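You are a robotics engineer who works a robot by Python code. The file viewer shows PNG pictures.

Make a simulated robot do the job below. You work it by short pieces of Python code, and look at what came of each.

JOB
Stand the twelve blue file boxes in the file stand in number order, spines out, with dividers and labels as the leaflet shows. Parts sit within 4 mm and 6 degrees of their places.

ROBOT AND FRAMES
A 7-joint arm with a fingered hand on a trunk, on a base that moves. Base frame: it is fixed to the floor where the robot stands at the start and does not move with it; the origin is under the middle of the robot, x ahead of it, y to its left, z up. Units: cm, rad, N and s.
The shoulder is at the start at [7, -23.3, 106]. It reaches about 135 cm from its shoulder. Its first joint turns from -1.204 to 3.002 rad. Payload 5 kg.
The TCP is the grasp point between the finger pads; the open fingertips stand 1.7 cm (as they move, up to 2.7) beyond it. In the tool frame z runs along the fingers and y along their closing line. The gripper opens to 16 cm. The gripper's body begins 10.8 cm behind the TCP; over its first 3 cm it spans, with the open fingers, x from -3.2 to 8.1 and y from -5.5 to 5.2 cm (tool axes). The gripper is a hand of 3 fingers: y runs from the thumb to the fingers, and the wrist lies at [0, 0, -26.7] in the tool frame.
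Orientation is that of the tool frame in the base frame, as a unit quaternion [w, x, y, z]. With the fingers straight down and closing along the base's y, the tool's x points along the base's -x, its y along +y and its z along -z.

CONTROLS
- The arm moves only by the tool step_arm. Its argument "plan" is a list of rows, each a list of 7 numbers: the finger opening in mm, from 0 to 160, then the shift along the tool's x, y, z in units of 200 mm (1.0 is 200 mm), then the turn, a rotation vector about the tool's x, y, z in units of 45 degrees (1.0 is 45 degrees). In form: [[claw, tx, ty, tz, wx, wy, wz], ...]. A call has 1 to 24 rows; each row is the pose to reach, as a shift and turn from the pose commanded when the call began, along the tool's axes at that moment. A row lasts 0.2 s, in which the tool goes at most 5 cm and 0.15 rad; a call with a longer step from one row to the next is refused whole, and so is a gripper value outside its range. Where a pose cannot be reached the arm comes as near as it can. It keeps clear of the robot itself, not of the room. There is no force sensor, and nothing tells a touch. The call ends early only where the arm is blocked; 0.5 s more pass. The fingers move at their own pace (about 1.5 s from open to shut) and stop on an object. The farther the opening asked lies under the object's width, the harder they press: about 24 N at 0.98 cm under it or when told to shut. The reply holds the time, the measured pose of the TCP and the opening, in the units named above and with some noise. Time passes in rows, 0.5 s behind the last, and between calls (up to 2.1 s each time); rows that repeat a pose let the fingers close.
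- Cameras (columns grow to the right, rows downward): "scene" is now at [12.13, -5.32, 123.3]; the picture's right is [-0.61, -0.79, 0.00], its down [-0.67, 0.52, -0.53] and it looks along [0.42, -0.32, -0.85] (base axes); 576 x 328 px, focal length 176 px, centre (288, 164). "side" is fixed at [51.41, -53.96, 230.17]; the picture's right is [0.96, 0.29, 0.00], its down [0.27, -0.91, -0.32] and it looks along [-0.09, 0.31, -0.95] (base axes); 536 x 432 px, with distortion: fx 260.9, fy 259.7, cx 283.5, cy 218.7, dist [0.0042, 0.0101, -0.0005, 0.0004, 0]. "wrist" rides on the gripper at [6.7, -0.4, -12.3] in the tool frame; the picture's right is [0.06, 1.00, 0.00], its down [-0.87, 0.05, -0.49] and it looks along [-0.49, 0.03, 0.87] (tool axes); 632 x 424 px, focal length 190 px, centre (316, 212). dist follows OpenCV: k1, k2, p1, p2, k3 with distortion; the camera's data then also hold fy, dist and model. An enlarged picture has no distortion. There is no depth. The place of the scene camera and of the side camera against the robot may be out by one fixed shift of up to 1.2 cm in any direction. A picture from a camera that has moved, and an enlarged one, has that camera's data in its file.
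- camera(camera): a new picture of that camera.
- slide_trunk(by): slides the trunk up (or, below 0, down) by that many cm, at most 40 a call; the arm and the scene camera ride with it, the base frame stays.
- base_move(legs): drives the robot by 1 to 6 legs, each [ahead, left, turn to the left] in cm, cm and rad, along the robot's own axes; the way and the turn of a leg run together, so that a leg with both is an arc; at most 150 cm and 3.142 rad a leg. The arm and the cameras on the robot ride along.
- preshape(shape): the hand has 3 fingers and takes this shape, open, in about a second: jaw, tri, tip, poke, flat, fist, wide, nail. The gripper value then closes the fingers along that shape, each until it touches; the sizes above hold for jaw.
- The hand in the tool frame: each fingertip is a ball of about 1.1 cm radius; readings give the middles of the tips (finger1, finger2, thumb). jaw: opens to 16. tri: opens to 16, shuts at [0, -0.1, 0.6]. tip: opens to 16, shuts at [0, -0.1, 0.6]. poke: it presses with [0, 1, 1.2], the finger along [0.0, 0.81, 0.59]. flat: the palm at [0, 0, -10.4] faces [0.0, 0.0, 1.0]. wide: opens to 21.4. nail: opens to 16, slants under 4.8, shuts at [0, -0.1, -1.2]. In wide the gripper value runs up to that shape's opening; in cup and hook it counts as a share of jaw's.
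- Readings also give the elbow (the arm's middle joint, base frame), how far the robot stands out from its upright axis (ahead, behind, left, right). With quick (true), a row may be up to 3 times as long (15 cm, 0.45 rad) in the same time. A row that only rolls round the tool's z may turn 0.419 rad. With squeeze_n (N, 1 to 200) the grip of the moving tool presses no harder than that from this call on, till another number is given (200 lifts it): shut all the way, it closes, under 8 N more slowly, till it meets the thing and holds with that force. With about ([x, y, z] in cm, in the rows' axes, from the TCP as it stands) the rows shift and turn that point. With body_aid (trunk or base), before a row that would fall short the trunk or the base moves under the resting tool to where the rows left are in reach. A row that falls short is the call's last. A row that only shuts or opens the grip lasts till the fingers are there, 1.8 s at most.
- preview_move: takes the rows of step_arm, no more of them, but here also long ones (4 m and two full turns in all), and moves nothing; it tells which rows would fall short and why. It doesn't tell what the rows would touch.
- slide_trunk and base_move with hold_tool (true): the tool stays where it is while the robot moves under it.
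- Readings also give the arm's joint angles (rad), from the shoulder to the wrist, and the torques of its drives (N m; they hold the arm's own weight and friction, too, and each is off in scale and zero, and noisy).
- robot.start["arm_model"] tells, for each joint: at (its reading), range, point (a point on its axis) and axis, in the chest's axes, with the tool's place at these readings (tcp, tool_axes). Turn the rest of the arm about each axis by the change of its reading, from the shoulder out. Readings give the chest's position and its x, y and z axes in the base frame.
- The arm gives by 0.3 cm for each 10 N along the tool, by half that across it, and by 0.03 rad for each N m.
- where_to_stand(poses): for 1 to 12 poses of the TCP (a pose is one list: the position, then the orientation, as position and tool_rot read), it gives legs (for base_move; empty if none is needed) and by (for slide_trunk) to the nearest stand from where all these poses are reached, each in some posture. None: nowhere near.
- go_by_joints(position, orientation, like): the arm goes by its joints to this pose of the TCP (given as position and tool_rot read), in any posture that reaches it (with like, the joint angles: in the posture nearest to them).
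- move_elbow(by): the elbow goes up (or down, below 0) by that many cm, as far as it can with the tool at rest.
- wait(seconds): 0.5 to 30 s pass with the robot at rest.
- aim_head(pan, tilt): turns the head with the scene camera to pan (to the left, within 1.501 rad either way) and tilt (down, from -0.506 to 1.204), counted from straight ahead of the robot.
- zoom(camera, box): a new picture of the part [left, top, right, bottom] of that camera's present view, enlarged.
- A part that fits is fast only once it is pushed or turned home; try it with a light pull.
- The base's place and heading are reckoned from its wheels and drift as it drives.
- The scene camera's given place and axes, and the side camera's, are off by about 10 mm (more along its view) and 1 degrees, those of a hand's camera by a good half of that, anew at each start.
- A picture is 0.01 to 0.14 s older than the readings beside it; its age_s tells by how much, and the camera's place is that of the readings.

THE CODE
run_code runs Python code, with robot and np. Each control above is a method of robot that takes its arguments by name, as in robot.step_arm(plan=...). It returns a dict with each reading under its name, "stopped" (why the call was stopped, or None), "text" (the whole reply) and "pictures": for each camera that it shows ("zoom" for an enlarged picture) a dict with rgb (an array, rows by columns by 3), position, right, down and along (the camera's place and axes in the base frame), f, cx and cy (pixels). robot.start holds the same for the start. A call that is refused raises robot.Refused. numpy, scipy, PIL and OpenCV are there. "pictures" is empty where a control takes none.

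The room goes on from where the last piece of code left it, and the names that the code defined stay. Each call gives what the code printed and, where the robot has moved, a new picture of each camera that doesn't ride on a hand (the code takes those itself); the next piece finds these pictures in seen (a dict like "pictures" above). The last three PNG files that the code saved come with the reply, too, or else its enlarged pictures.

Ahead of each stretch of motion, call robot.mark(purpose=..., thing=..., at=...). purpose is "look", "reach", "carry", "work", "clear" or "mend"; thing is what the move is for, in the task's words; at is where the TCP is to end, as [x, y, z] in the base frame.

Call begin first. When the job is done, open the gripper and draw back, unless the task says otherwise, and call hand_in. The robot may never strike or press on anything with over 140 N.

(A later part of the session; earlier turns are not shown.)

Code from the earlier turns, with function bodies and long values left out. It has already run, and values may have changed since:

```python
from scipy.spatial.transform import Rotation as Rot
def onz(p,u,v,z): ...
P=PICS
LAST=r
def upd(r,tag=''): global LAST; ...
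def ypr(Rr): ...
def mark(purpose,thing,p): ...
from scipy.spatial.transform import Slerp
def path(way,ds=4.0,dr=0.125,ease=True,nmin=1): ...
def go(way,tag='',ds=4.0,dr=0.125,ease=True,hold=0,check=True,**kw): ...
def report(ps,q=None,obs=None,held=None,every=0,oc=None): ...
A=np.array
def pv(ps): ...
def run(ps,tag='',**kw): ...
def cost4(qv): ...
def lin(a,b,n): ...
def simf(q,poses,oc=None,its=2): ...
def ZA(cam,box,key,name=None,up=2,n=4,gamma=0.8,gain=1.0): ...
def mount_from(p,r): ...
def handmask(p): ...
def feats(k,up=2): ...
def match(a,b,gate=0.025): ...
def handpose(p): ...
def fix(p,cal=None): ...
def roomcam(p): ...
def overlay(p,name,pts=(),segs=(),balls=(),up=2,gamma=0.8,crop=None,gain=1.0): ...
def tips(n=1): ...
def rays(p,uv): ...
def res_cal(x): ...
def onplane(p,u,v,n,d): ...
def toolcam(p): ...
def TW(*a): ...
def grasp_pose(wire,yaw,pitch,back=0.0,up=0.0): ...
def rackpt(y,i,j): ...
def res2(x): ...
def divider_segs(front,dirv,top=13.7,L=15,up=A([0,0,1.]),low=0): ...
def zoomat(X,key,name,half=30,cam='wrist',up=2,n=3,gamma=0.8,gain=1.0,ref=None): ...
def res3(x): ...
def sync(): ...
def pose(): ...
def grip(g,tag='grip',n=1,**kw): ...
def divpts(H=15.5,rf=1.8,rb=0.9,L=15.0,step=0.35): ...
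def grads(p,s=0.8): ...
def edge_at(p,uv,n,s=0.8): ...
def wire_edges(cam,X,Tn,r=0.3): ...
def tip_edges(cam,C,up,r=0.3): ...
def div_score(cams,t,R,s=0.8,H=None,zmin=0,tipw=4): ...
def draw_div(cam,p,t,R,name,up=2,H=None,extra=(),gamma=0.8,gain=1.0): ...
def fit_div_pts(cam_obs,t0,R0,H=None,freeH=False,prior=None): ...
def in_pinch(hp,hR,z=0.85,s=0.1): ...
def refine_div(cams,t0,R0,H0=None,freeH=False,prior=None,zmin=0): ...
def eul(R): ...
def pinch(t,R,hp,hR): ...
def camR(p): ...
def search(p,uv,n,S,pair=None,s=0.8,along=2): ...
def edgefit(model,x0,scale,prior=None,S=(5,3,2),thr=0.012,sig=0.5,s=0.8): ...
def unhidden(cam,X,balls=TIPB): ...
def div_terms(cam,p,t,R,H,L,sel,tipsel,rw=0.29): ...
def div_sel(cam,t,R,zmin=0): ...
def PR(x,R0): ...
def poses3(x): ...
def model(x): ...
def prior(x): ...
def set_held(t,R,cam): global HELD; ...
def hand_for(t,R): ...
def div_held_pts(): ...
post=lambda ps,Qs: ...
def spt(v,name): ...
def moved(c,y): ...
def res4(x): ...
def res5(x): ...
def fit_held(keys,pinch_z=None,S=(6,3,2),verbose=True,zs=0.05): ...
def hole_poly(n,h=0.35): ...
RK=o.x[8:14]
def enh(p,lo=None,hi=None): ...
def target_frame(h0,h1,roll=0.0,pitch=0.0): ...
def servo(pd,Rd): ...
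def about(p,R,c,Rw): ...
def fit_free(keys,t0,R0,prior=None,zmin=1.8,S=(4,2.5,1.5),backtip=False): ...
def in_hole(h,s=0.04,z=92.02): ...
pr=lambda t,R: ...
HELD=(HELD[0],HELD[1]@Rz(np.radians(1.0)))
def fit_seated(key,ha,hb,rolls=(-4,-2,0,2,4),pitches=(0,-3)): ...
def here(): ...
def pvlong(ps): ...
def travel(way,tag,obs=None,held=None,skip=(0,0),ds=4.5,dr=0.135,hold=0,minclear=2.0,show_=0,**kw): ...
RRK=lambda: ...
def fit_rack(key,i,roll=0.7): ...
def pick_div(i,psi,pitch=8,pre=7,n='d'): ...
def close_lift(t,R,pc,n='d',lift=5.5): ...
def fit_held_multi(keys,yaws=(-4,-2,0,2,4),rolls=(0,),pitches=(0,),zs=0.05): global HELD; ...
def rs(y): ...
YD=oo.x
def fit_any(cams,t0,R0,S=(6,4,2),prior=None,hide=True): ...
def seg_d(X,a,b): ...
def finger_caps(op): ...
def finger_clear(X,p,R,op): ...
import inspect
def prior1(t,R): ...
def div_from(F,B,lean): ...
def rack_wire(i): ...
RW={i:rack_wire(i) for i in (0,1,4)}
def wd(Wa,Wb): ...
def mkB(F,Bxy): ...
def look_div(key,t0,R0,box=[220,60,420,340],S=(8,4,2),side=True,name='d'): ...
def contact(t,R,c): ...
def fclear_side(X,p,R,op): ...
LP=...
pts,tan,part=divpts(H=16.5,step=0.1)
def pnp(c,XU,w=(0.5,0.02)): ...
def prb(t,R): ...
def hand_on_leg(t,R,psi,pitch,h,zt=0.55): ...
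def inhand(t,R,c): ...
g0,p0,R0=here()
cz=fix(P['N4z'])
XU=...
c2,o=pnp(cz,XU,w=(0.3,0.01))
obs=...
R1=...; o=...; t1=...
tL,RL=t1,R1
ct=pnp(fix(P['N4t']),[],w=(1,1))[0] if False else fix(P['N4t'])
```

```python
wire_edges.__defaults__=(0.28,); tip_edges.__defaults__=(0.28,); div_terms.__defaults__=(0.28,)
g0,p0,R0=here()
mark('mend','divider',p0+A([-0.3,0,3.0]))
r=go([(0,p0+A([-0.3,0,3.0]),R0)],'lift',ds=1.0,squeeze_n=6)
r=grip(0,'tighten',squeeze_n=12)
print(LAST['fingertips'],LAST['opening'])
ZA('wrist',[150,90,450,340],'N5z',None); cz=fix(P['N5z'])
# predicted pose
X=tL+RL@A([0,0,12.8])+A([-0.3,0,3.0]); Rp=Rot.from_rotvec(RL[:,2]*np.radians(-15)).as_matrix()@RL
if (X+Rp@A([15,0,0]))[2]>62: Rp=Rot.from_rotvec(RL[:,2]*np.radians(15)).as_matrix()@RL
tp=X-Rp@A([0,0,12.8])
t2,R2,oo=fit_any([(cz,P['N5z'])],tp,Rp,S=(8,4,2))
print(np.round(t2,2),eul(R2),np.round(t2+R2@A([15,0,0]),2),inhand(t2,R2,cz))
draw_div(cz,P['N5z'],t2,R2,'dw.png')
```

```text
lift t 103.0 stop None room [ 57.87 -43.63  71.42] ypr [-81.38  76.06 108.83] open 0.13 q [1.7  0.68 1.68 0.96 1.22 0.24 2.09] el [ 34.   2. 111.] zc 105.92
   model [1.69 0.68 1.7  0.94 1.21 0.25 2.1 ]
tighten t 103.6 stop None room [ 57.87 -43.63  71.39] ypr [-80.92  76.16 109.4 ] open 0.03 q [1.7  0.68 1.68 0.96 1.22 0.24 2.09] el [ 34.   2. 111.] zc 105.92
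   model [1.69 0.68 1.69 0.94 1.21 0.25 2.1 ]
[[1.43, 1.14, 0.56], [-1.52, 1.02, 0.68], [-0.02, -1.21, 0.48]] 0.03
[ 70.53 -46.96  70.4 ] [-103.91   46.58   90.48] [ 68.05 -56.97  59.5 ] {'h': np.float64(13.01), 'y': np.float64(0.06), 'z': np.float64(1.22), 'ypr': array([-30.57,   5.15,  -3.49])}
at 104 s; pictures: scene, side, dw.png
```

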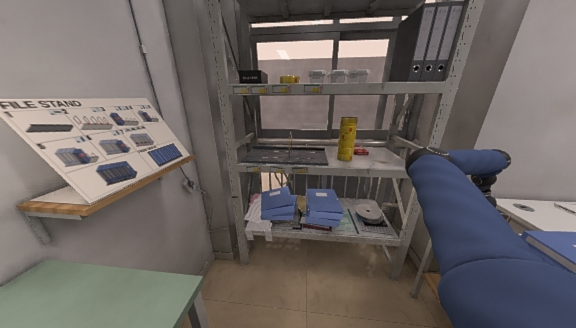

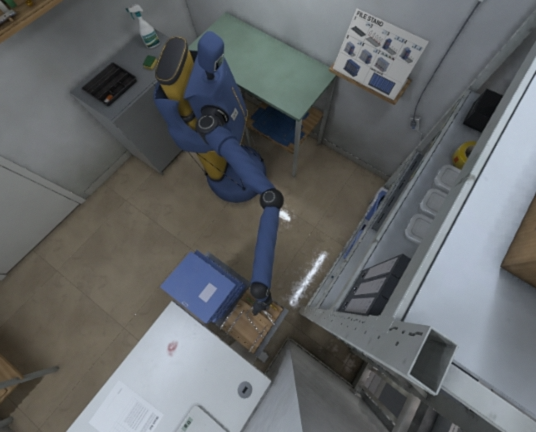

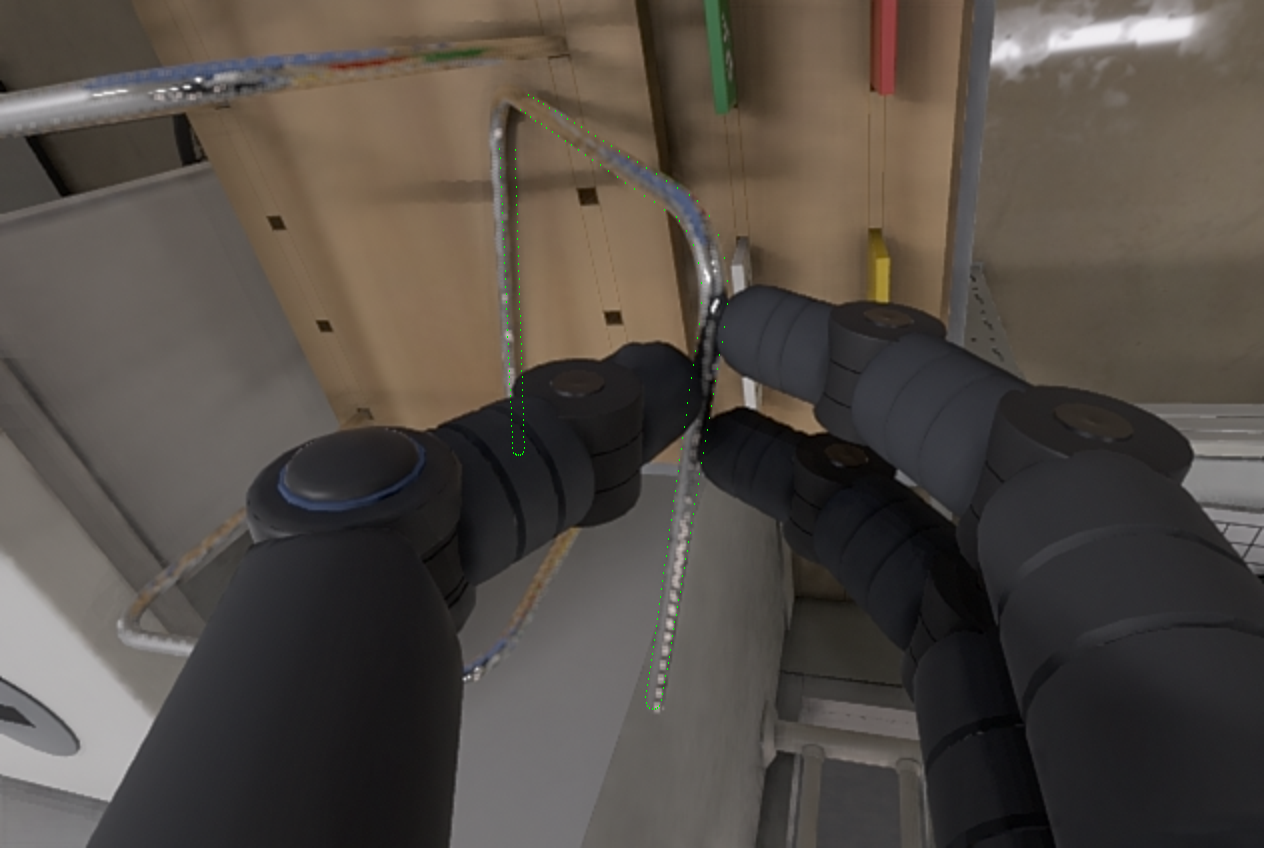

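```python
XU=[(rackpt(RK,2,0),(587.5/2,196.5/2)),(rackpt(RK,3,0),(613.5/2,317.5/2)),(rackpt(RK,2,1),(276.5/2,223/2)),(rackpt(RK,3,1),(324/2,326/2))]
c2,o=pnp(cz,XU,w=(0.3,0.01)); print(np.round(o.x,3),np.round(o.fun,1))
obs=[(c2,'f',657/2,707/2),(c2,0,676/2,580/2),(c2,0,707/2,365/2),(c2,2,640/2,172/2),(c2,2,600/2,149/2),(c2,2,555/2,120/2),(c2,3,498/2,160/2),(c2,3,510/2,380/2)]
t1,R1,H1,o=fit_div_pts(obs,tp,Rp,H=16.5,prior=prb)
print(np.round(t1,2),eul(R1),np.round(t1+R1@A([15,0,0]),2),np.round(o.fun,1)); print(inhand(t1,R1,c2))
tL,RL=t1,R1
set_held(tL,RL,c2); print(HELD)
Xp=tL+RL@A([0,0,12.8]); print(Xp)
def hand_div(X,Rd):
    t=X-Rd@A([0,0,12.8]); return hand_for(t,Rd)
Rend=Rot.from_euler('ZYX',[-68,0,0],degrees=True).as_matrix()
sl=Slerp([0,1],Rot.from_matrix([RL,Rend]))
keys=[(Xp+A([-0.2,0.3,1.2]),0.08),(Xp+A([-0.2,1.5,3.5]),0.27),(Xp+A([0,3.5,7.0]),0.55),(Xp+A([0,6,10.5]),0.82),(Xp+A([0,9,13.5]),1.0)]
way=[(0,)+tuple(hand_div(X,sl(s).as_matrix())) for X,s in keys]
ps=path([here()]+way,ds=1.6,dr=0.1)
for g,p,R in ps:
    t=p+R@HELD['t'] if 't' in HELD else None
    Wk=p+(HELD['t']+pts@HELD['R'].T)@R.T
    print(np.round(p,1),ypr(R),'i1 %.1f i4 %.1f minz %.1f'%(wd(Wk,RW[1]),wd(Wk,RW[4]),Wk[:,2].min()),'B',np.round(Wk[(pts[:,0]>14.9)&(pts[:,2]<0.15)][0],1),'hand %.1f %.1f'%(finger_clear(RW[1],p,R,0.2),finger_clear(RW[4],p,R,0.2)))
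report(ps)
```

```text
[ 0.01 -0.03  0.1  -0.   -0.   -0.  ] [ 0.1 -0.2 -0.2  0.3 -0.1 -0.2  0.1  0.1  0.  -0.1  0.3 -0.2 -0.2 -0.2]
[ 70.31 -46.78  70.92] [-103.59   45.57   90.41] [ 67.84 -56.99  60.21] [-0.6 -0.  -0.9 -0.6  0.1 -0.7  0.8 -0.7  0.5  0.4  2.   0.6  0.1  0.1 -0.  -0.   0.1  0.1  0. ]
{'h': np.float64(12.76), 'y': np.float64(0.06), 'z': np.float64(0.79), 'ypr': array([-31.45,   5.2 ,  -2.99])}
(array([-12.69,  -0.6 ,   1.95]), array([[ 0.1 , -0.  ,  0.99],
       [-0.52, -0.85,  0.05],
       [ 0.85, -0.52, -0.09]]))
[ 57.88 -43.71  70.86]
Traceback (most recent call last):
  File "code133", line 17, in <module>
    t=p+R@HELD['t'] if 't' in HELD else None
                       ^^^^^^^^^^^
ValueError: The truth value of an array with more than one element is ambiguous. Use a.any() or a.all()
at 104 s; pictures: none, as the robot has not moved
```

```python
def heldW(p,R): return p+(HELD[0]+pts@HELD[1].T)@R.T
for g,p,R in ps:
    Wk=heldW(p,R)
    print(np.round(p,1),ypr(R),'i1 %.1f i4 %.1f minz %.1f'%(wd(Wk,RW[1]),wd(Wk,RW[4]),Wk[:,2].min()),'B',np.round(Wk[(pts[:,0]>14.9)&(pts[:,2]<0.15)][0],1),'hand %.1f %.1f'%(finger_clear(RW[1],p,R,0.2),finger_clear(RW[4],p,R,0.2)))
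report(ps)
```

```text
[ 57.8 -43.5  71.9] [-87.99  75.01 100.59] i1 0.7 i4 4.3 minz 60.4 B [ 67.6 -56.8  60.4] hand 7.1 8.8
[ 57.8 -43.3  72.7] [-98.8   72.69  86.12] i1 0.5 i4 4.9 minz 61.0 B [ 67.4 -56.5  61. ] hand 7.7 9.0
[ 57.8 -43.   73.4] [-106.38   69.72   74.91] i1 0.5 i4 4.9 minz 61.4 B [ 67.3 -56.2  61.4] hand 8.0 9.1
[ 57.8 -42.7  73.9] [-111.44   66.36   66.18] i1 0.6 i4 4.7 minz 61.8 B [ 67.1 -55.8  61.8] hand 8.4 9.3
[ 57.9 -42.3  74.5] [-114.74   62.78   59.18] i1 0.7 i4 4.3 minz 62.1 B [ 67.  -55.4  62.1] hand 8.8 9.5
[ 57.9 -41.9  75. ] [-116.81   59.06   53.34] i1 0.9 i4 4.0 minz 62.5 B [ 66.8 -55.   62.5] hand 9.3 9.8
[ 58.  -41.6  75.6] [-118.01   55.27   48.3 ] i1 1.2 i4 3.6 minz 62.9 B [ 66.6 -54.6  62.9] hand 9.8 10.0
[ 58.  -41.2  76.1] [-118.56   51.43   43.83] i1 1.5 i4 3.3 minz 63.3 B [ 66.5 -54.3  63.3] hand 10.3 10.4
[ 58.1 -40.8  76.7] [-118.64   47.58   39.75] i1 1.5 i4 2.9 minz 63.7 B [ 66.3 -53.9  63.7] hand 10.8 10.7
[ 58.2 -40.4  77.3] [-118.32   43.74   35.94] i1 2.2 i4 2.6 minz 64.2 B [ 66.1 -53.6  64.2] hand 11.3 11.1
[ 58.2 -40.   77.8] [-117.7    39.92   32.33] i1 3.4 i4 2.2 minz 64.7 B [ 65.9 -53.3  64.7] hand 11.8 11.6
[ 58.2 -39.6  78.4] [-116.8    36.13   28.85] i1 4.8 i4 1.9 minz 65.2 B [ 65.7 -52.9  65.2] hand 12.3 12.1
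[ 58.2 -39.2  79. ] [-115.68   32.39   25.46] i1 5.9 i4 1.7 minz 65.7 B [ 65.4 -52.6  65.7] hand 12.9 12.7
[ 58.2 -38.8  79.5] [-114.35   28.72   22.11] i1 7.2 i4 1.5 minz 66.2 B [ 65.1 -52.3  66.2] hand 13.5 13.2
[ 58.2 -38.3  80.1] [-112.83   25.11   18.77] i1 8.4 i4 1.3 minz 66.8 B [ 64.9 -52.   66.8] hand 14.2 13.8
[ 58.2 -37.8  80.6] [-111.12   21.6    15.42] i1 9.4 i4 1.2 minz 67.4 B [ 64.6 -51.6  67.4] hand 14.7 14.5
[ 58.2 -37.3  81.3] [-109.24   18.18   12.03] i1 10.3 i4 1.2 minz 68.1 B [ 64.4 -51.2  68.1] hand 15.3 15.2
[ 58.2 -36.7  81.9] [-107.18   14.87    8.59] i1 11.0 i4 1.2 minz 68.8 B [ 64.2 -50.8  68.8] hand 15.9 16.0
[ 58.2 -35.9  82.6] [-104.96   11.69    5.07] i1 11.6 i4 1.4 minz 69.6 B [ 64.  -50.2  69.6] hand 16.7 17.0
[ 58.1 -35.1  83.4] [-102.56    8.64    1.47] i1 12.0 i4 1.8 minz 70.5 B [ 63.7 -49.5  70.5] hand 17.7 18.1
[ 58.1 -34.3  84.1] [-100.51    6.32   -1.48] i1 12.1 i4 2.2 minz 71.3 B [ 63.6 -48.9  71.3] hand 18.5 19.0
[ 58.1 -33.9  84.4] [-99.45   5.2   -2.99] i1 12.1 i4 2.5 minz 71.7 B [ 63.5 -48.6  71.7] hand 19.0 19.5
rows 22 q_end [0.97 0.24 0.96 1.24 1.13 0.39 0.88] minmarg [1.28 0.64 0.89 0.73 0.16 1.38 0.91] err 0.006 body 12.9 arm 6.0 mid hand 1.1 rack [0, 1]
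at 104 s; pictures: none, as the robot has not moved
```

```python
keys=[(Xp+A([0.0,0.4,1.2]),0.08),(Xp+A([0,1.8,3.5]),0.27),(Xp+A([-0.5,3.8,7.0]),0.55),(Xp+A([-1.2,6.3,10.5]),0.82),(Xp+A([-1.5,9.3,13.5]),1.0)]
way=[(0,)+tuple(hand_div(X,sl(s).as_matrix())) for X,s in keys]
ps=path([here()]+way,ds=1.6,dr=0.11)
print(len(ps),min(wd(heldW(p,R),RW[1]) for g,p,R in ps),min(wd(heldW(p,R),RW[4]) for g,p,R in ps)); pv(ps)
mark('mend','divider',ps[-1][1])
r=run(ps,'upright',squeeze_n=12)
print(LAST['fingertips'],LAST['opening'])
ZA('wrist',[200,30,420,340],'N6z',None); cz=fix(P['N6z'])
draw_div(cz,P['N6z'],cz['hp']+cz['hR']@HELD[0],cz['hR']@HELD[1],'dw.png')
```

```text
20 0.6956388073594449 1.6262560632891359
upright t 108.1 stop None room [ 56.63 -33.67  84.24] ypr [-99.42   5.18  -3.21] open 0.0 q [0.96 0.2  0.99 1.33 1.08 0.38 0.82] el [27. 25. 77.] zc 105.94
   model [0.95 0.22 0.96 1.3  1.12 0.37 0.85]
[[1.46, 0.61, 0.38], [-1.52, 0.59, 0.53], [-0.03, -0.46, 0.29]] 0.0
at 108 s; pictures: scene, side, dw.png
```

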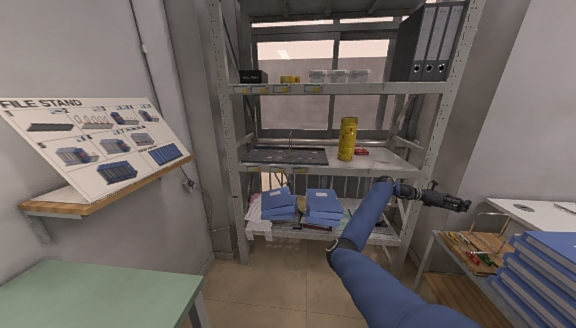

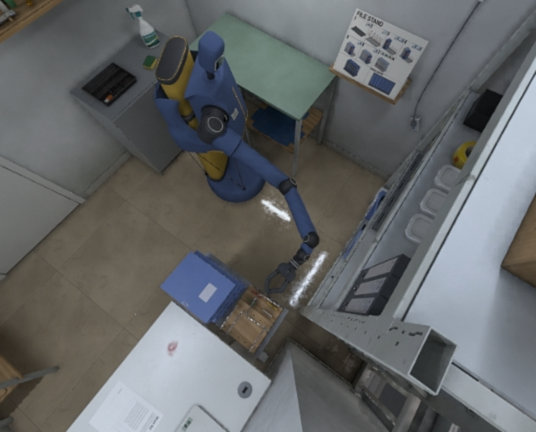

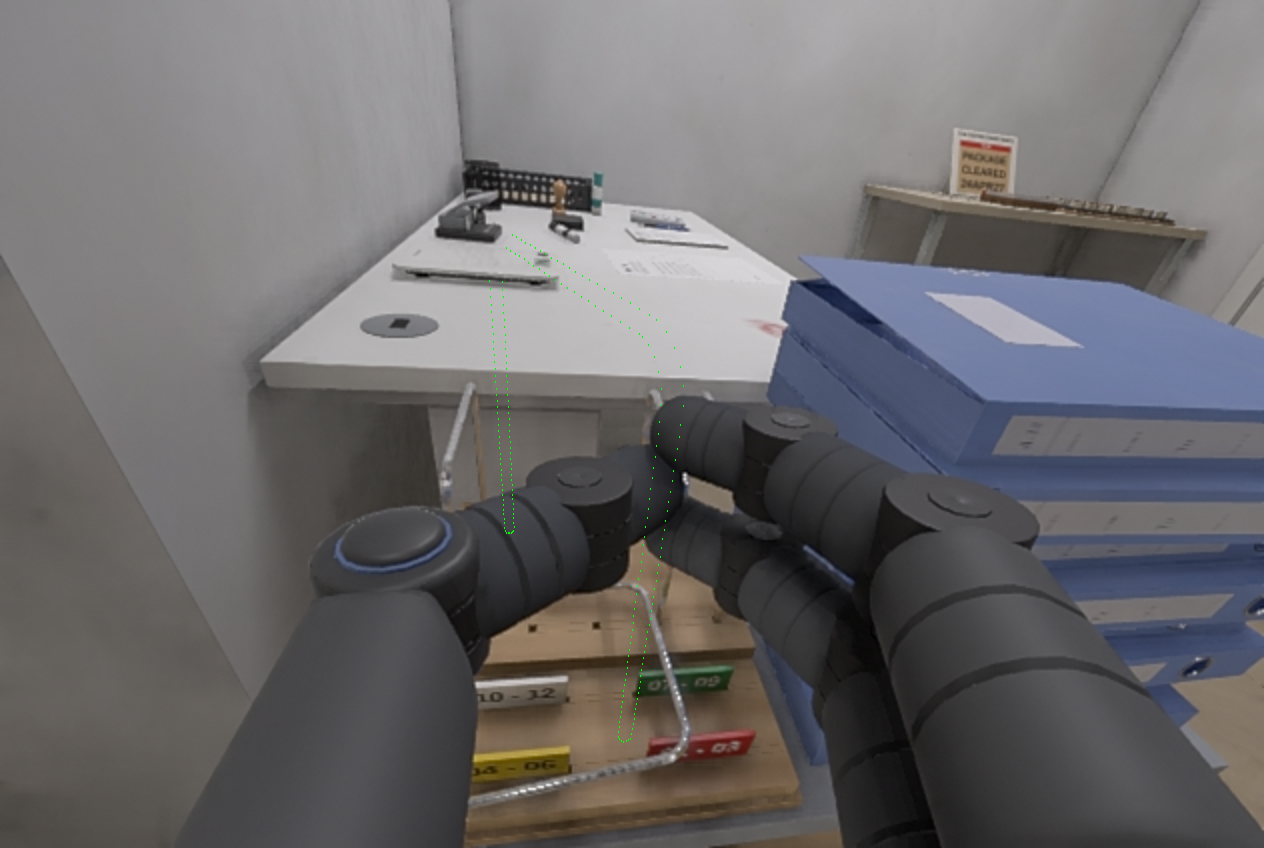

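```python
ZA('wrist',[230,200,400,380],'N7z','n7z.png'); ZA('side',[225,275,315,348],'N7s','n7s.png'); ZA('scene',[425,205,521,285],'N7h','n7h.png')
```

```text
at 108 s; pictures: n7z.png, n7s.png, n7h.png
```

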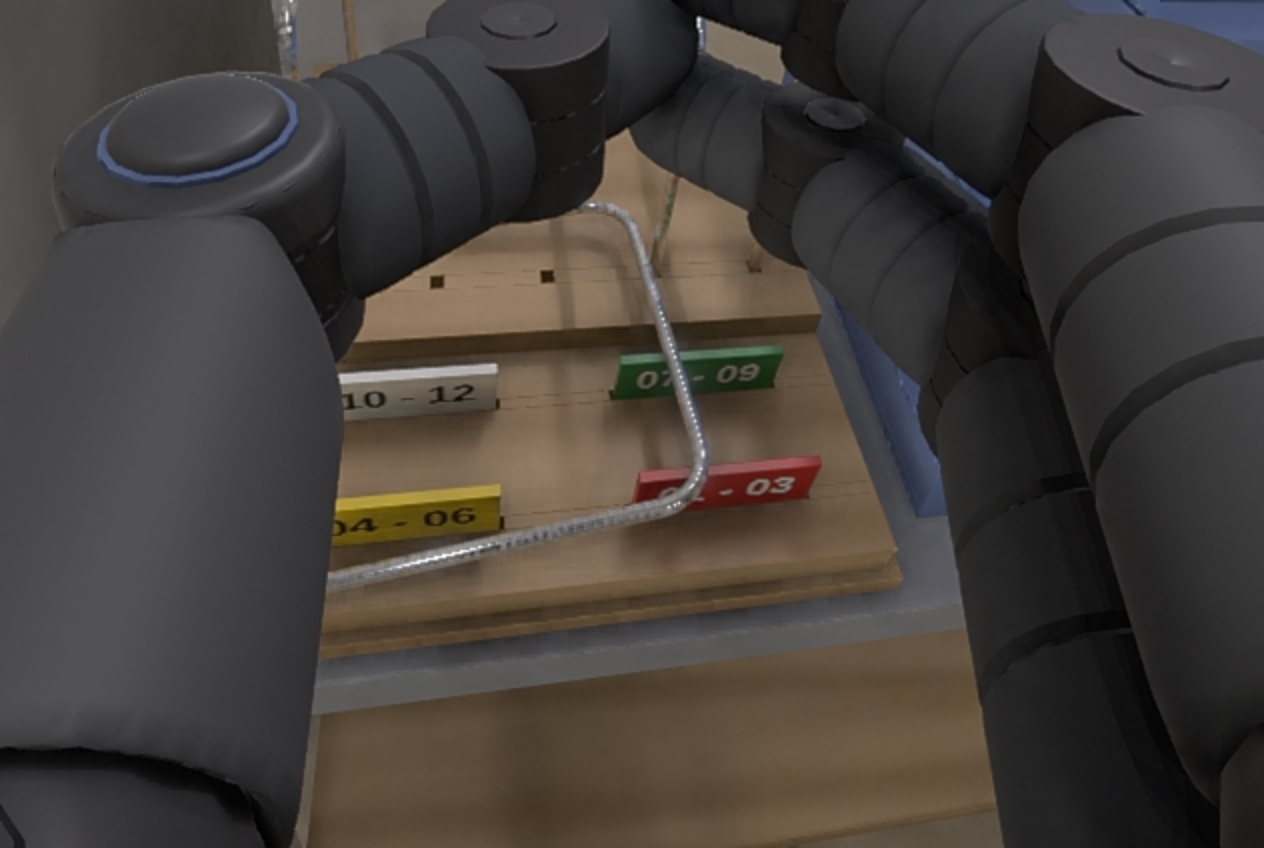

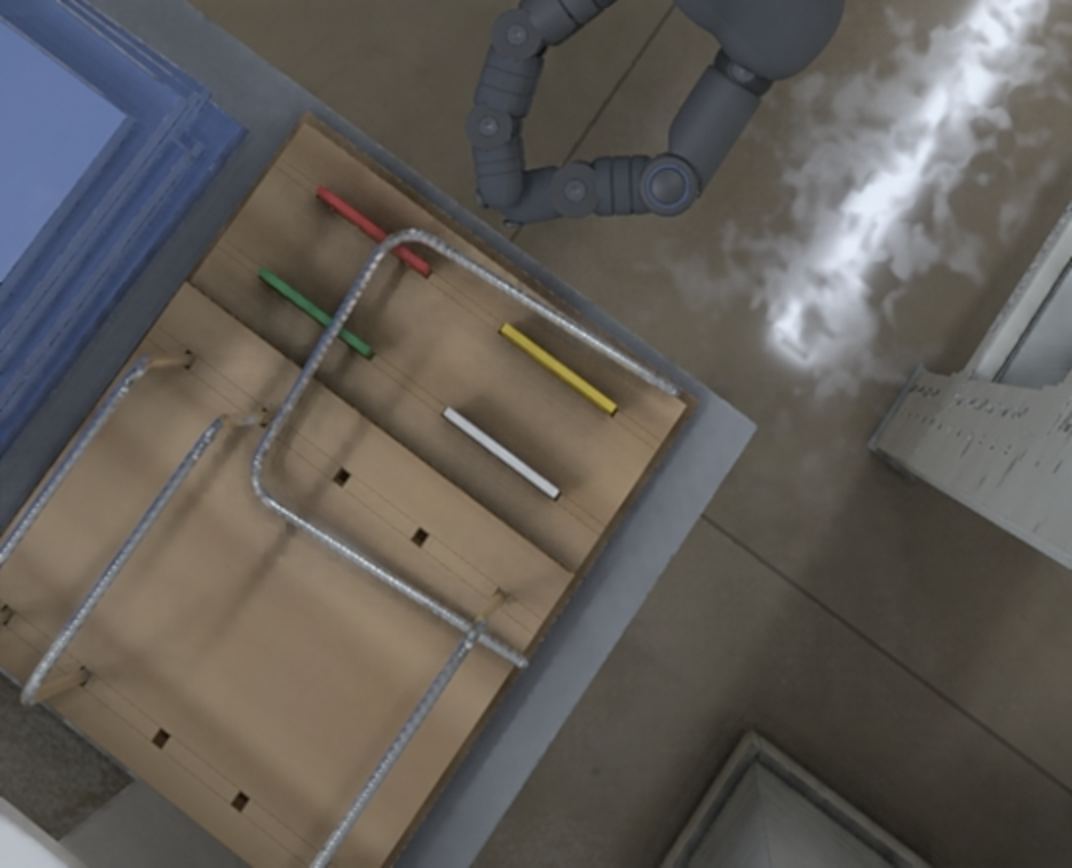

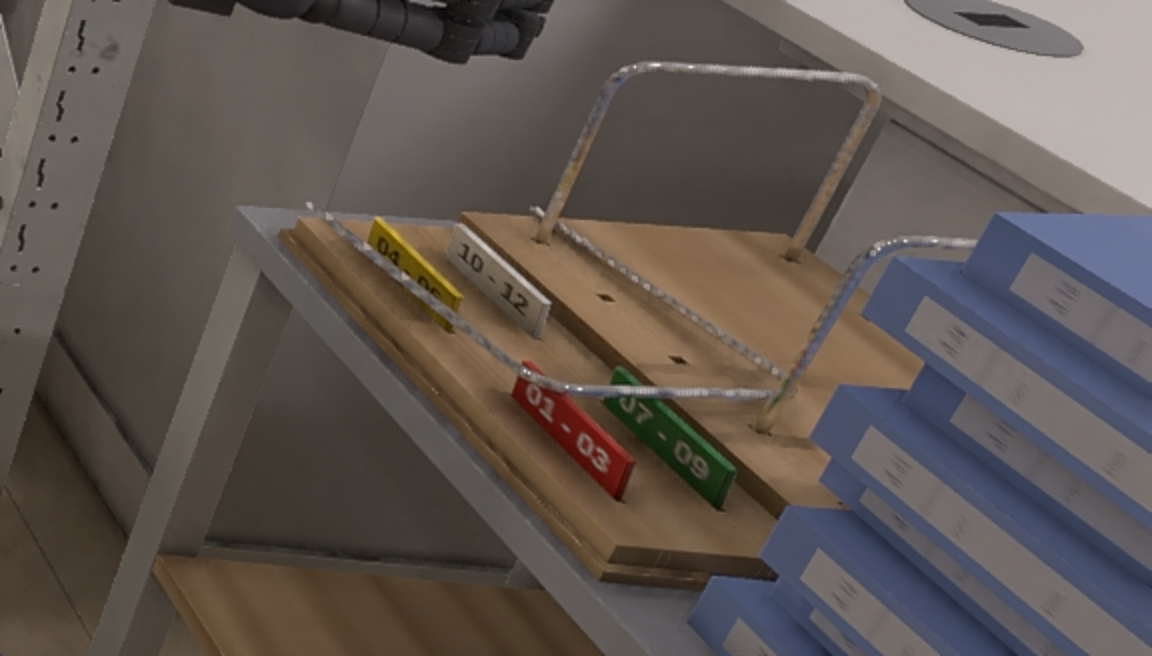

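```python
ZA('side',[258,272,290,298],'F1s','f1s.png',up=2); ZA('scene',[452,192,476,216],'F1h','f1h.png',up=2)
print(robot.start['text'][:6000] if 'text' in robot.start else robot.start.keys())
```

```text
time_s: 0.0
position: [69.26, 3.85, 116.22]
tool_rot: [-0.001, 0.0, 1.0, 0.001]
opening: 16.0
shape: jaw
fingertips: [[1.48, 9.04, 0.73], [-1.57, 8.96, 0.74], [-0.04, -9.16, 0.52]]
joint angles: [2.484, 0.204, -1.948, 1.562, -1.461, 0.883, 1.232]
joint torques: [30.17, 6.71, 7.24, -10.16, 0.21, -0.37, -0.16]
elbow: [42.27, -31.17, 149.35]
trunk travel left (down, up): [-45.0, 49.0]
robot x, y, heading: [-0.19, -0.02, -0.002]
stands out: [75.6, 28.0, 28.0, 40.3]
chest position: [0.48, -0.3, 105.91]
chest axes: [[1.0, 0.0, -0.004], [0.0, 1.0, 0.002], [0.004, -0.002, 1.0]]
head pan, tilt: [-0.653, 1.009]
at 108 s; pictures: f1s.png, f1h.png
```

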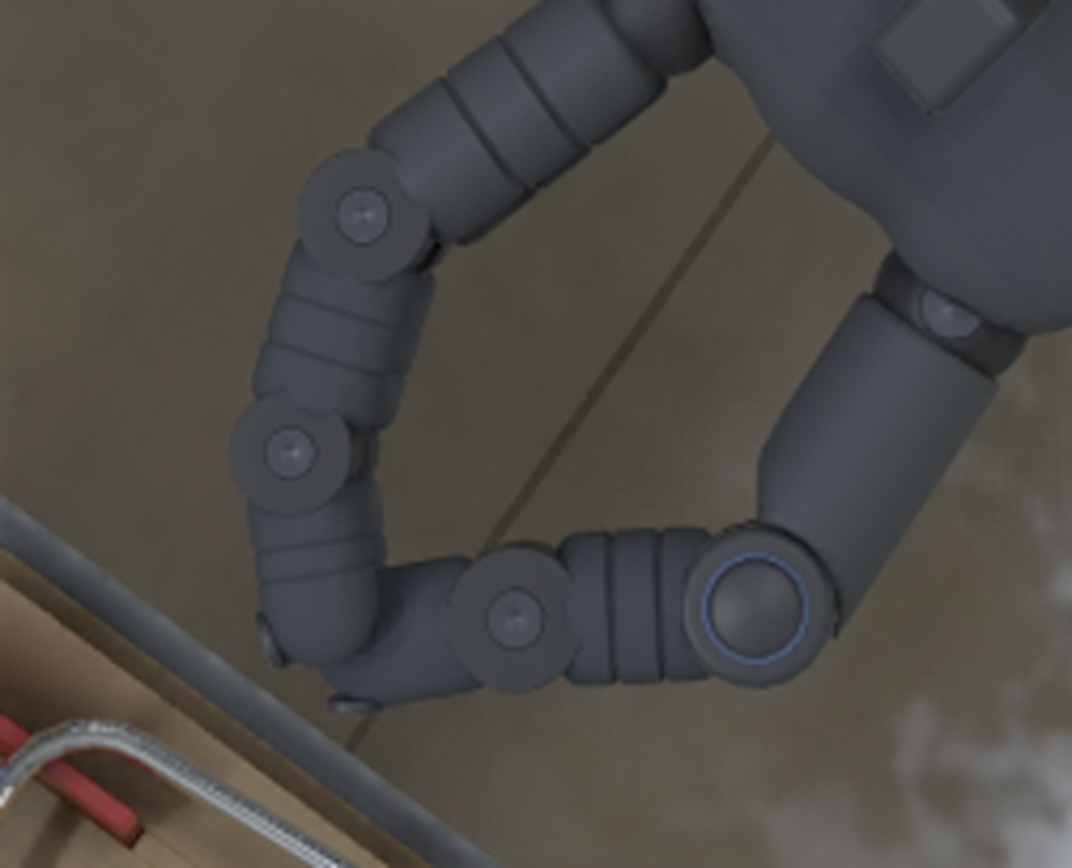

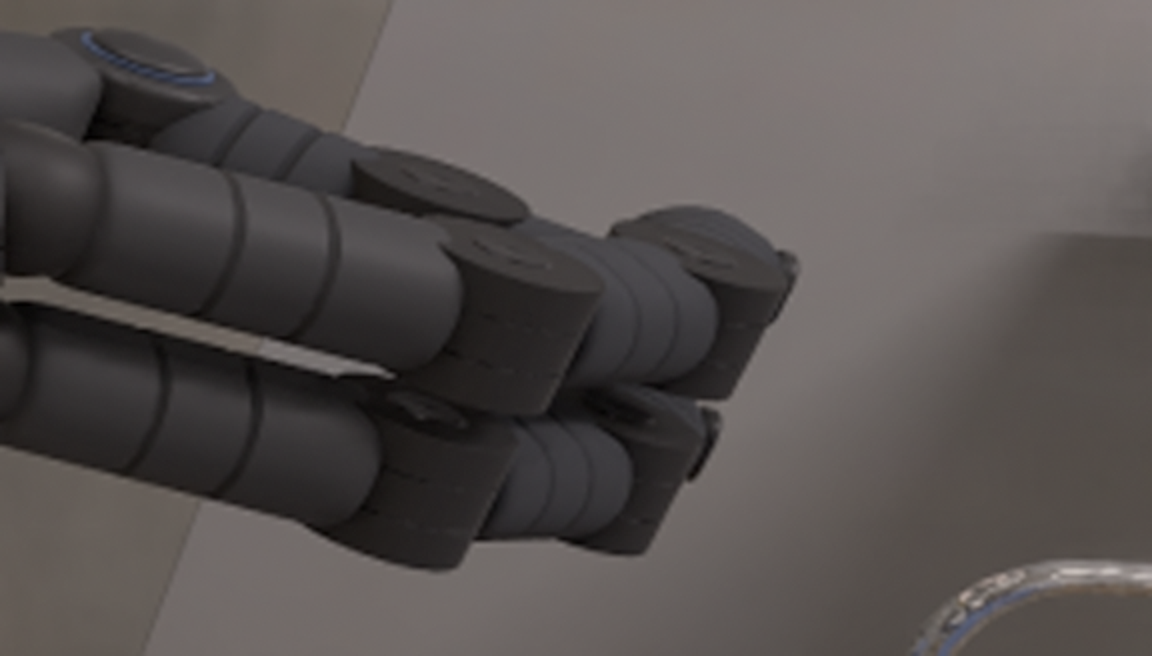

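```python
g0,p0,R0=here()
mark('mend','divider',p0)
r=robot.preshape(shape='nail')
print(r['stopped'], r['fingertips'], r['opening'], r.get('shape'))
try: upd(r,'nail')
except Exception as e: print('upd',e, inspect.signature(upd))
r=grip(14,'nail14',squeeze_n=12)
print(LAST['fingertips'],LAST['opening'])
ZA('side',[258,272,290,298],'F2s','f2s.png',up=2); ZA('wrist',[280,170,360,250],'F2w','f2w.png',up=2); ZA('scene',[452,192,476,216],'F2h','f2h.png',up=2)
```

```text
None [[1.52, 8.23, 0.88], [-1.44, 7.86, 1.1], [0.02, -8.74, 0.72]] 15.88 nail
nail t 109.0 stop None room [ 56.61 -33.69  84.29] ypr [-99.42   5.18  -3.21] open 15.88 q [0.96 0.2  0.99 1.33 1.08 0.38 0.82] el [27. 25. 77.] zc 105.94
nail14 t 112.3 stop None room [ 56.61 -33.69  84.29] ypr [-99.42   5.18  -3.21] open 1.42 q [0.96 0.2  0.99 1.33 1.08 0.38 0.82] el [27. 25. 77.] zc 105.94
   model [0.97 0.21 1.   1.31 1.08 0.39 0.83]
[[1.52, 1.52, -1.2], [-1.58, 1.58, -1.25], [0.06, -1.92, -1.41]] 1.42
at 112 s; pictures: scene, side, f2s.png, f2w.png, f2h.png
```

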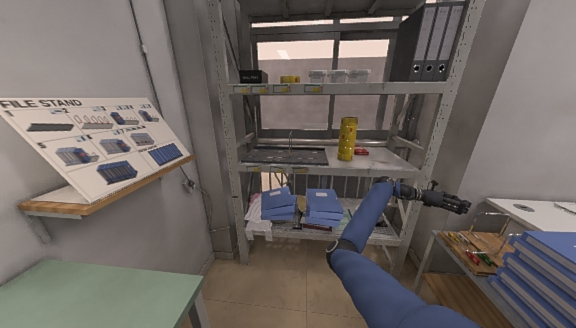

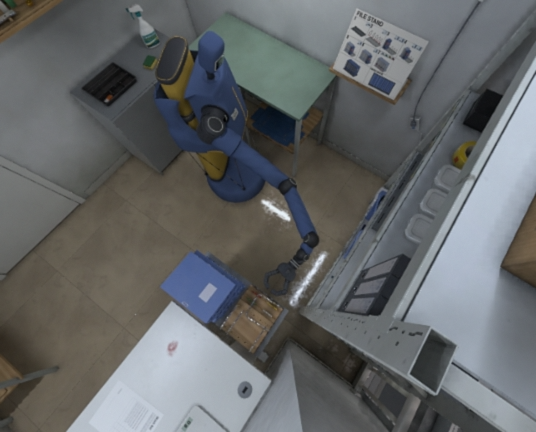

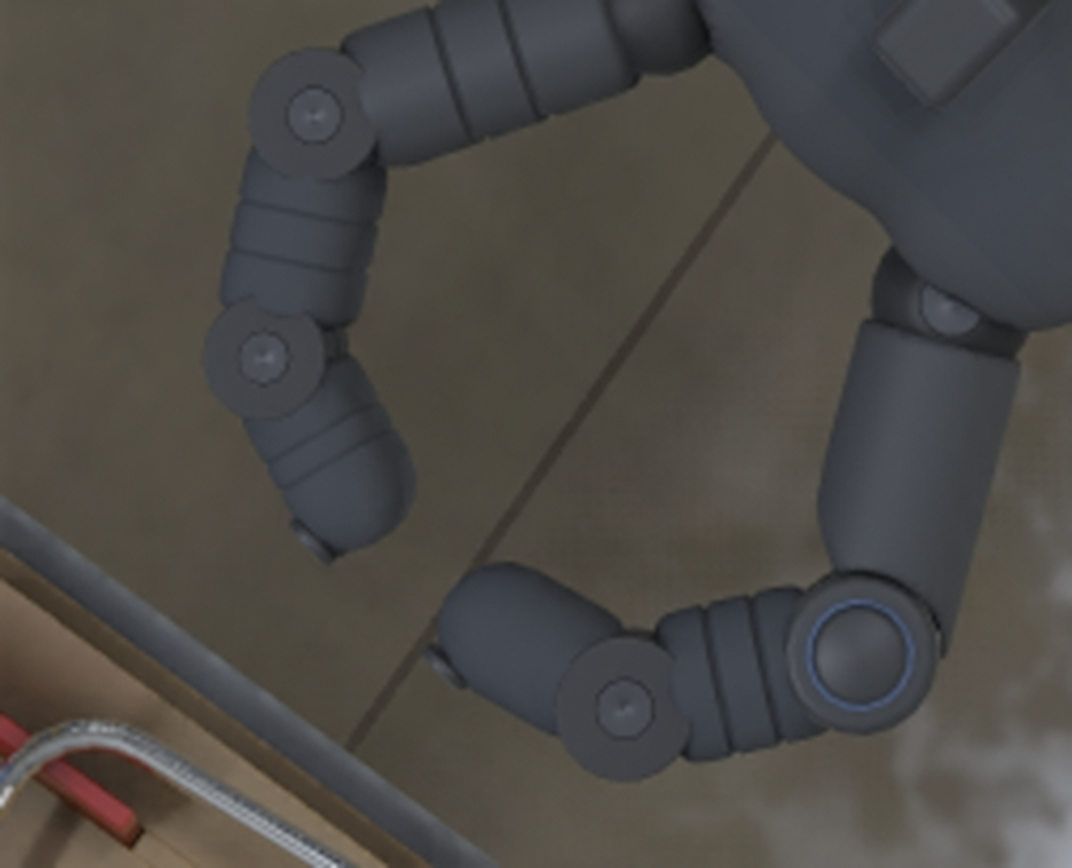

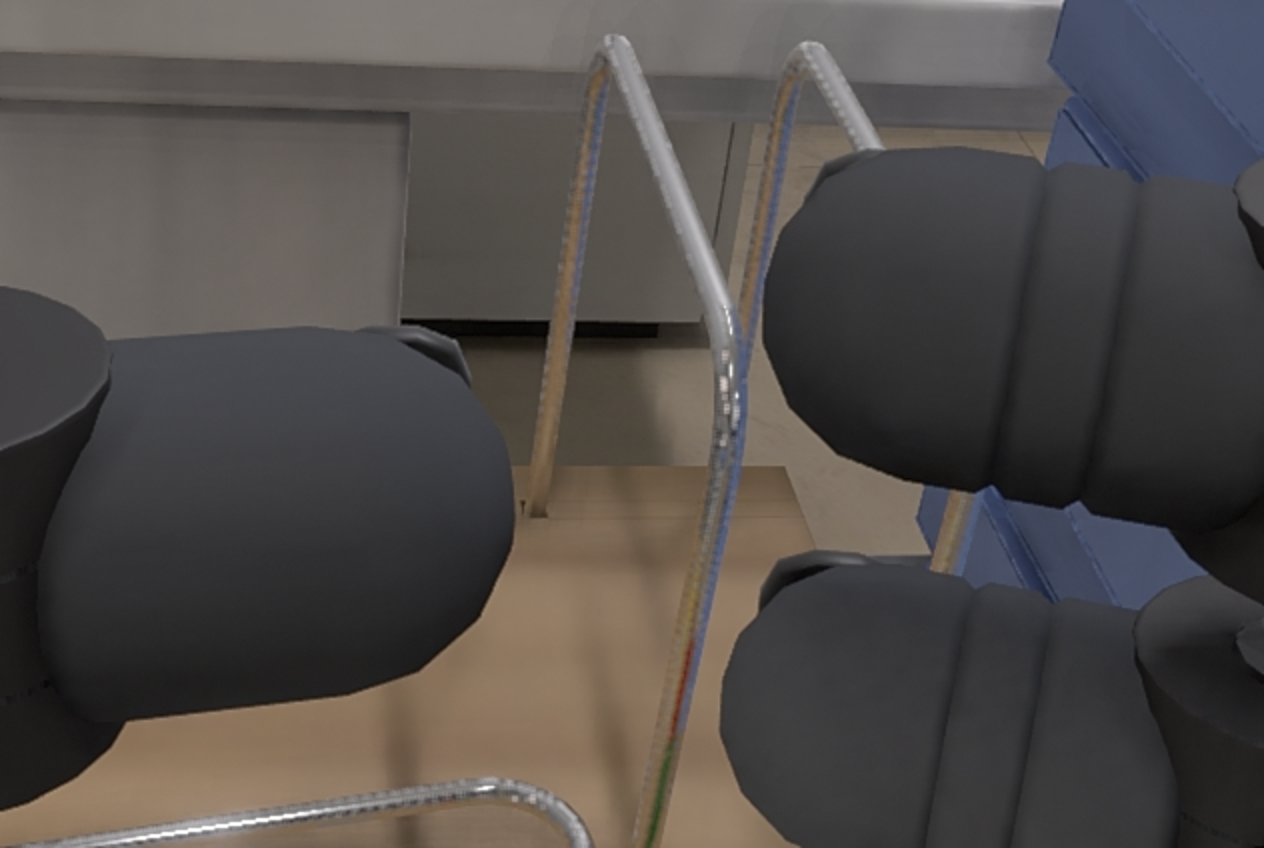

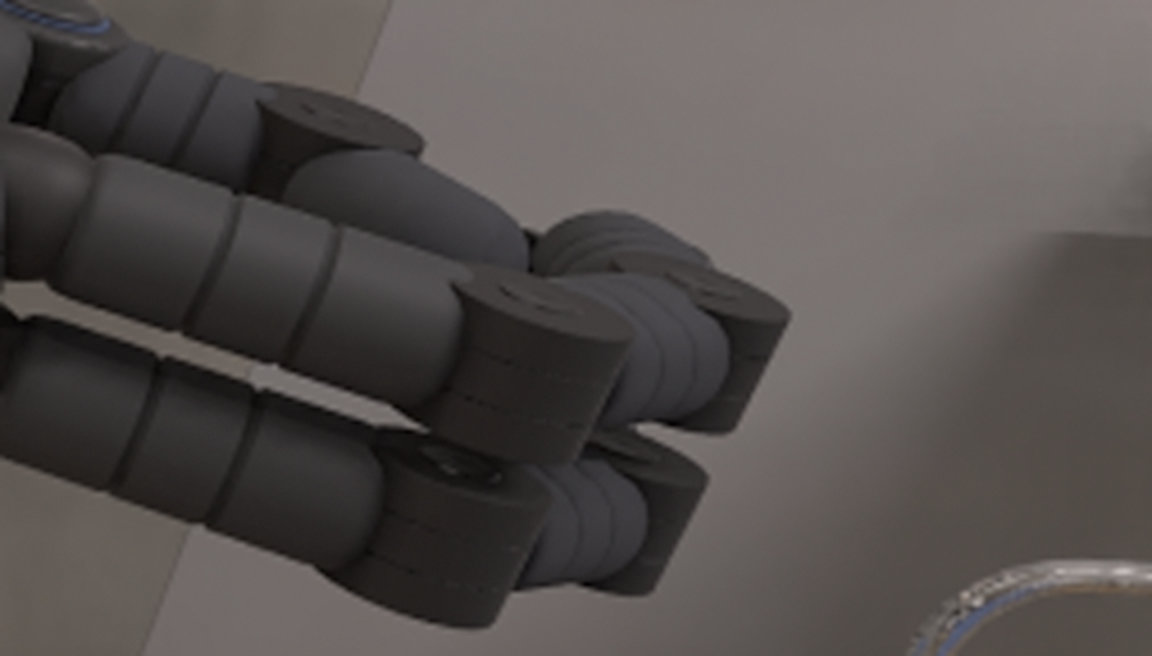

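```python
cz=fix(P['N7z']); cs=moved(roomcam(P['N7s']),YD)
c2,o=pnp(cz,[(rackpt(RK,3,0),(437/2,282/2)),(rackpt(RK,2,0),(547/2,276/2)),(rackpt(RK,0,0),(754.5/2,266/2))],w=(0.3,0.01)); print(np.round(o.x,3),np.round(o.fun,1))
cs2,o=pnp(cs,[(rackpt(RK,2,0),(341.5/2,477.5/2)),(rackpt(RK,3,0),(420/2,537.5/2)),(rackpt(RK,2,1),(161/2,739/2)),(rackpt(RK,3,1),(240/2,802/2))],w=(0.3,0.002)); print(np.round(o.x,3),np.round(o.fun,1))
obs=[(c2,0,340/2,579/2),(c2,0,500/2,544/2),(c2,0,640/2,512/2),(c2,2,690/2,420/2),(c2,2,645/2,270/2),(c2,3,590/2,208/2)]
obs+=[(cs2,'f',677/2,391/2),(cs2,'b',523/2,662/2),(cs2,0,460/2,257/2),(cs2,0,600/2,342/2),(cs2,2,350/2,300/2),(cs2,2,280/2,420/2),(cs2,3,320/2,536/2),(cs2,3,440/2,611/2)]
t0,R0=div_from(A([68.5,-37.5,60.2]),A([68.5,-52.5,60.1]),85)
t1,R1,H1,o=fit_div_pts(obs,t0,R0,H=16.5)
tL,RL=t1,R1
print(np.round(t1,2),eul(R1),np.round(t1+R1@A([15,0,0]),2),np.round(o.fun,1))
for h in (10,12,14): print(h,np.round(tL+RL@A([0,0,h]),2))
print('top bar',np.round(tL+RL@A([2,0,16.5]),2),np.round(tL+RL@A([13,0,16.5]),2))
for uv,z in [((305,117),58.4),((688,405),58.4),((696,398),57.6),((757,427),57)]: print(onz(cs2,uv[0]/2,uv[1]/2,z))
for uv,z in [((895,550),58.4),((325,612),58.4),((902,582),57.6),((320,715),57),((960,628),57)]: print(onz(c2,uv[0]/2,uv[1]/2,z))
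draw_div(c2,P['N7z'],tL,RL,'dw.png')
```

```text
[ 0.03 -0.02  0.   -0.   -0.01 -0.  ] [-0.1 -0.4  0.2  0.1 -0.1  0.3  0.1 -0.1  0.  -0.1 -0.5 -0.3]
[ 0.01  0.02 -0.01  0.   -0.    0.  ] [ 0.   0.  -0.1 -0.  -0.1  0.   0.1 -0.   0.   0.1 -0.   0.1 -0.   0. ]
[ 67.34 -37.15  60.5 ] [-85.1    0.08  86.48] [ 68.62 -52.09  60.47] [ -3.6  -1.8   2.   -1.1  -4.   -3.4 -11.6  -2.7  -0.1  -6.2  -0.2  -0.1   0.6  -3.9  -8.2  -4.8   6.4   3.8  -0.4   0.1   0.1   0.1   0.3   0.    0. ]
10 [ 57.39 -38.    61.11]
12 [ 55.41 -38.17  61.23]
14 [ 53.42 -38.34  61.36]
top bar [ 51.1  -40.55  61.51] [ 52.04 -51.51  61.49]
[ 43.23 -37.34  58.4 ]
[ 68.46 -37.33  58.4 ]
[ 68.61 -36.81  57.6 ]
[ 72.07 -36.13  57.  ]
[ 43.49 -37.58  58.4 ]
[ 64.25 -37.47  58.4 ]
[ 43.31 -36.77  57.6 ]
[ 64.2  -34.96  57.  ]
[ 41.44 -35.23  57.  ]
at 112 s; pictures: dw.png
```

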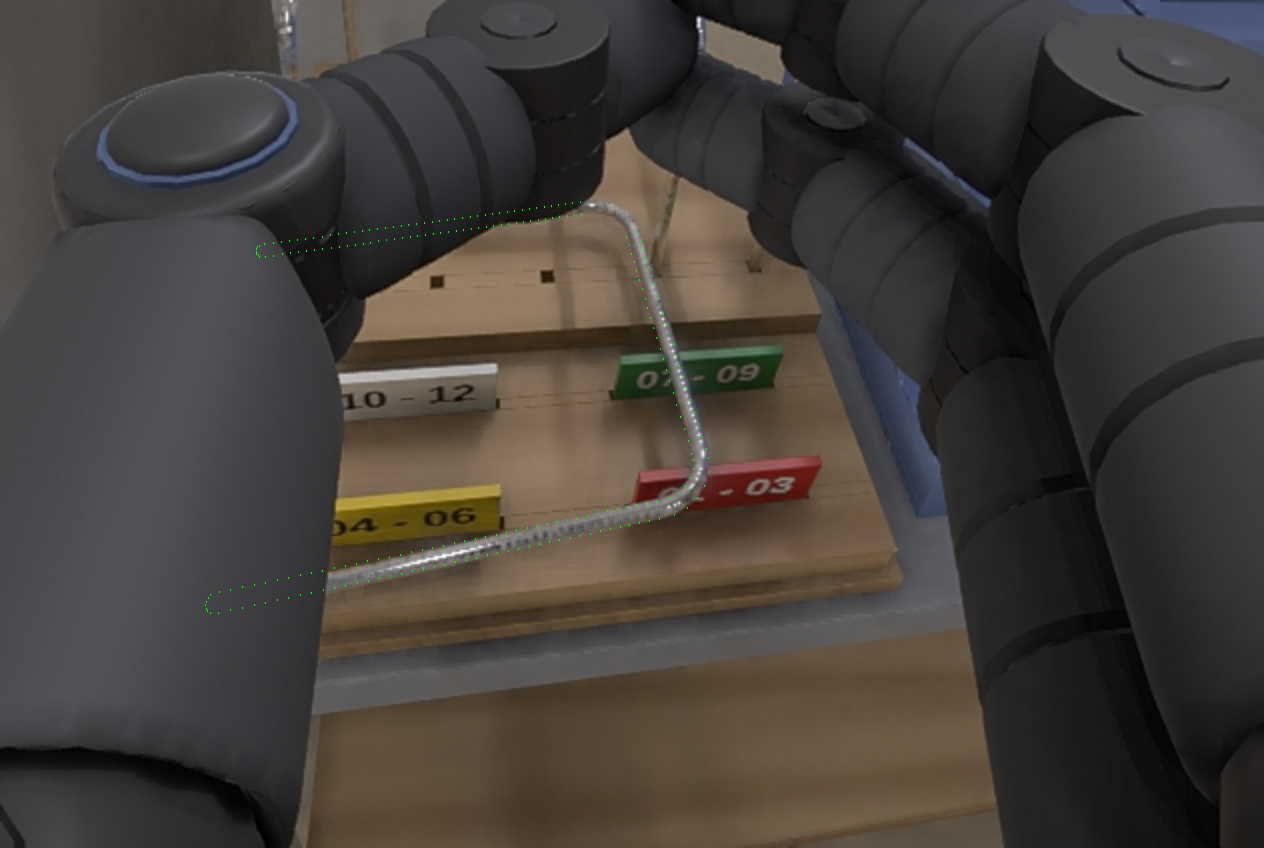

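```python
tL=tL+A([0,0,0.05])
pg,Rg=hand_on_leg(tL,RL,-34,9,12.2)
print(pg,ypr(Rg))
pre=pg-Rg[:,2]*2.2
mark('mend','divider',pre)
r=robot.preshape(shape='jaw'); upd(r,'jaw')
g0,p0,R0=here()
sl=Slerp([0,1],Rot.from_matrix([R0,Rg]))
way=[(160,p0,R0),(80,A([56.3,-31.5,77]),sl(0.4).as_matrix()),(30,A([55.8,-31.5,69]),sl(0.85).as_matrix()),(20,pg-Rg[:,2]*5.5,Rg),(20,pre,Rg)]
ps=path(way,ds=2.5,dr=0.135)
print(len(ps)); report(ps)
PL=np.array([[x,y,z] for x in np.arange(44,68,0.5) for y,z in [(-37.4,58.4),(-38.4,58.4),(-39.4,58.4),(-36.8,57.6),(-36,57),(-35,57)]])
for g,p,R in ps[-4:]+[(20,pg,Rg)]: print(np.round(p,1),'plate %.2f lab %.2f own %.2f'%tuple(finger_clear(X,p,R,g/10) for X in (PL,LP,tL+pts@RL.T)))
r=run(ps,'pre')
ZA('wrist',[170,100,450,340],'O1z',None); cz=fix(P['O1z']); draw_div(cz,P['O1z'],tL,RL,'dw.png')
```

```text
[ 55.1  -37.72  61.56] [-76.61  34.2   91.86]
jaw t 113.2 stop None room [ 56.6  -33.7   84.29] ypr [-99.42   5.18  -3.21] open 15.73 q [0.96 0.2  0.99 1.33 1.08 0.38 0.82] el [27. 25. 77.] zc 105.94
15
rows 15 q_end [ 1.11  0.11  1.52  1.54  0.68 -0.15  2.07] minmarg [1.82 0.46 1.04 0.92 0.39 1.62 0.93] err 0.004 body 11.2 arm 12.9 mid hand 1.3 cart [14, 0]
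[ 54.6 -32.3  66.4] plate 6.70 lab 7.10 own 5.90
[ 54.1 -33.5  64.4] plate 4.40 lab 5.23 own 4.12
[ 54.4 -35.1  63.2] plate 2.63 lab 3.41 own 2.49
[ 54.7 -35.9  62.8] plate 1.75 lab 2.69 own 1.70
[ 55.1 -37.7  61.6] plate -0.11 lab 1.08 own 0.95
pre t 116.7 stop None room [ 54.75 -36.05  62.8 ] ypr [-76.65  34.32  91.96] open 2.0 q [ 1.12  0.11  1.53  1.55  0.67 -0.15  2.06] el [29. 31. 82.] zc 105.83
   model [ 1.11  0.11  1.52  1.54  0.68 -0.15  2.07]
at 117 s; pictures: scene, side, dw.png
```

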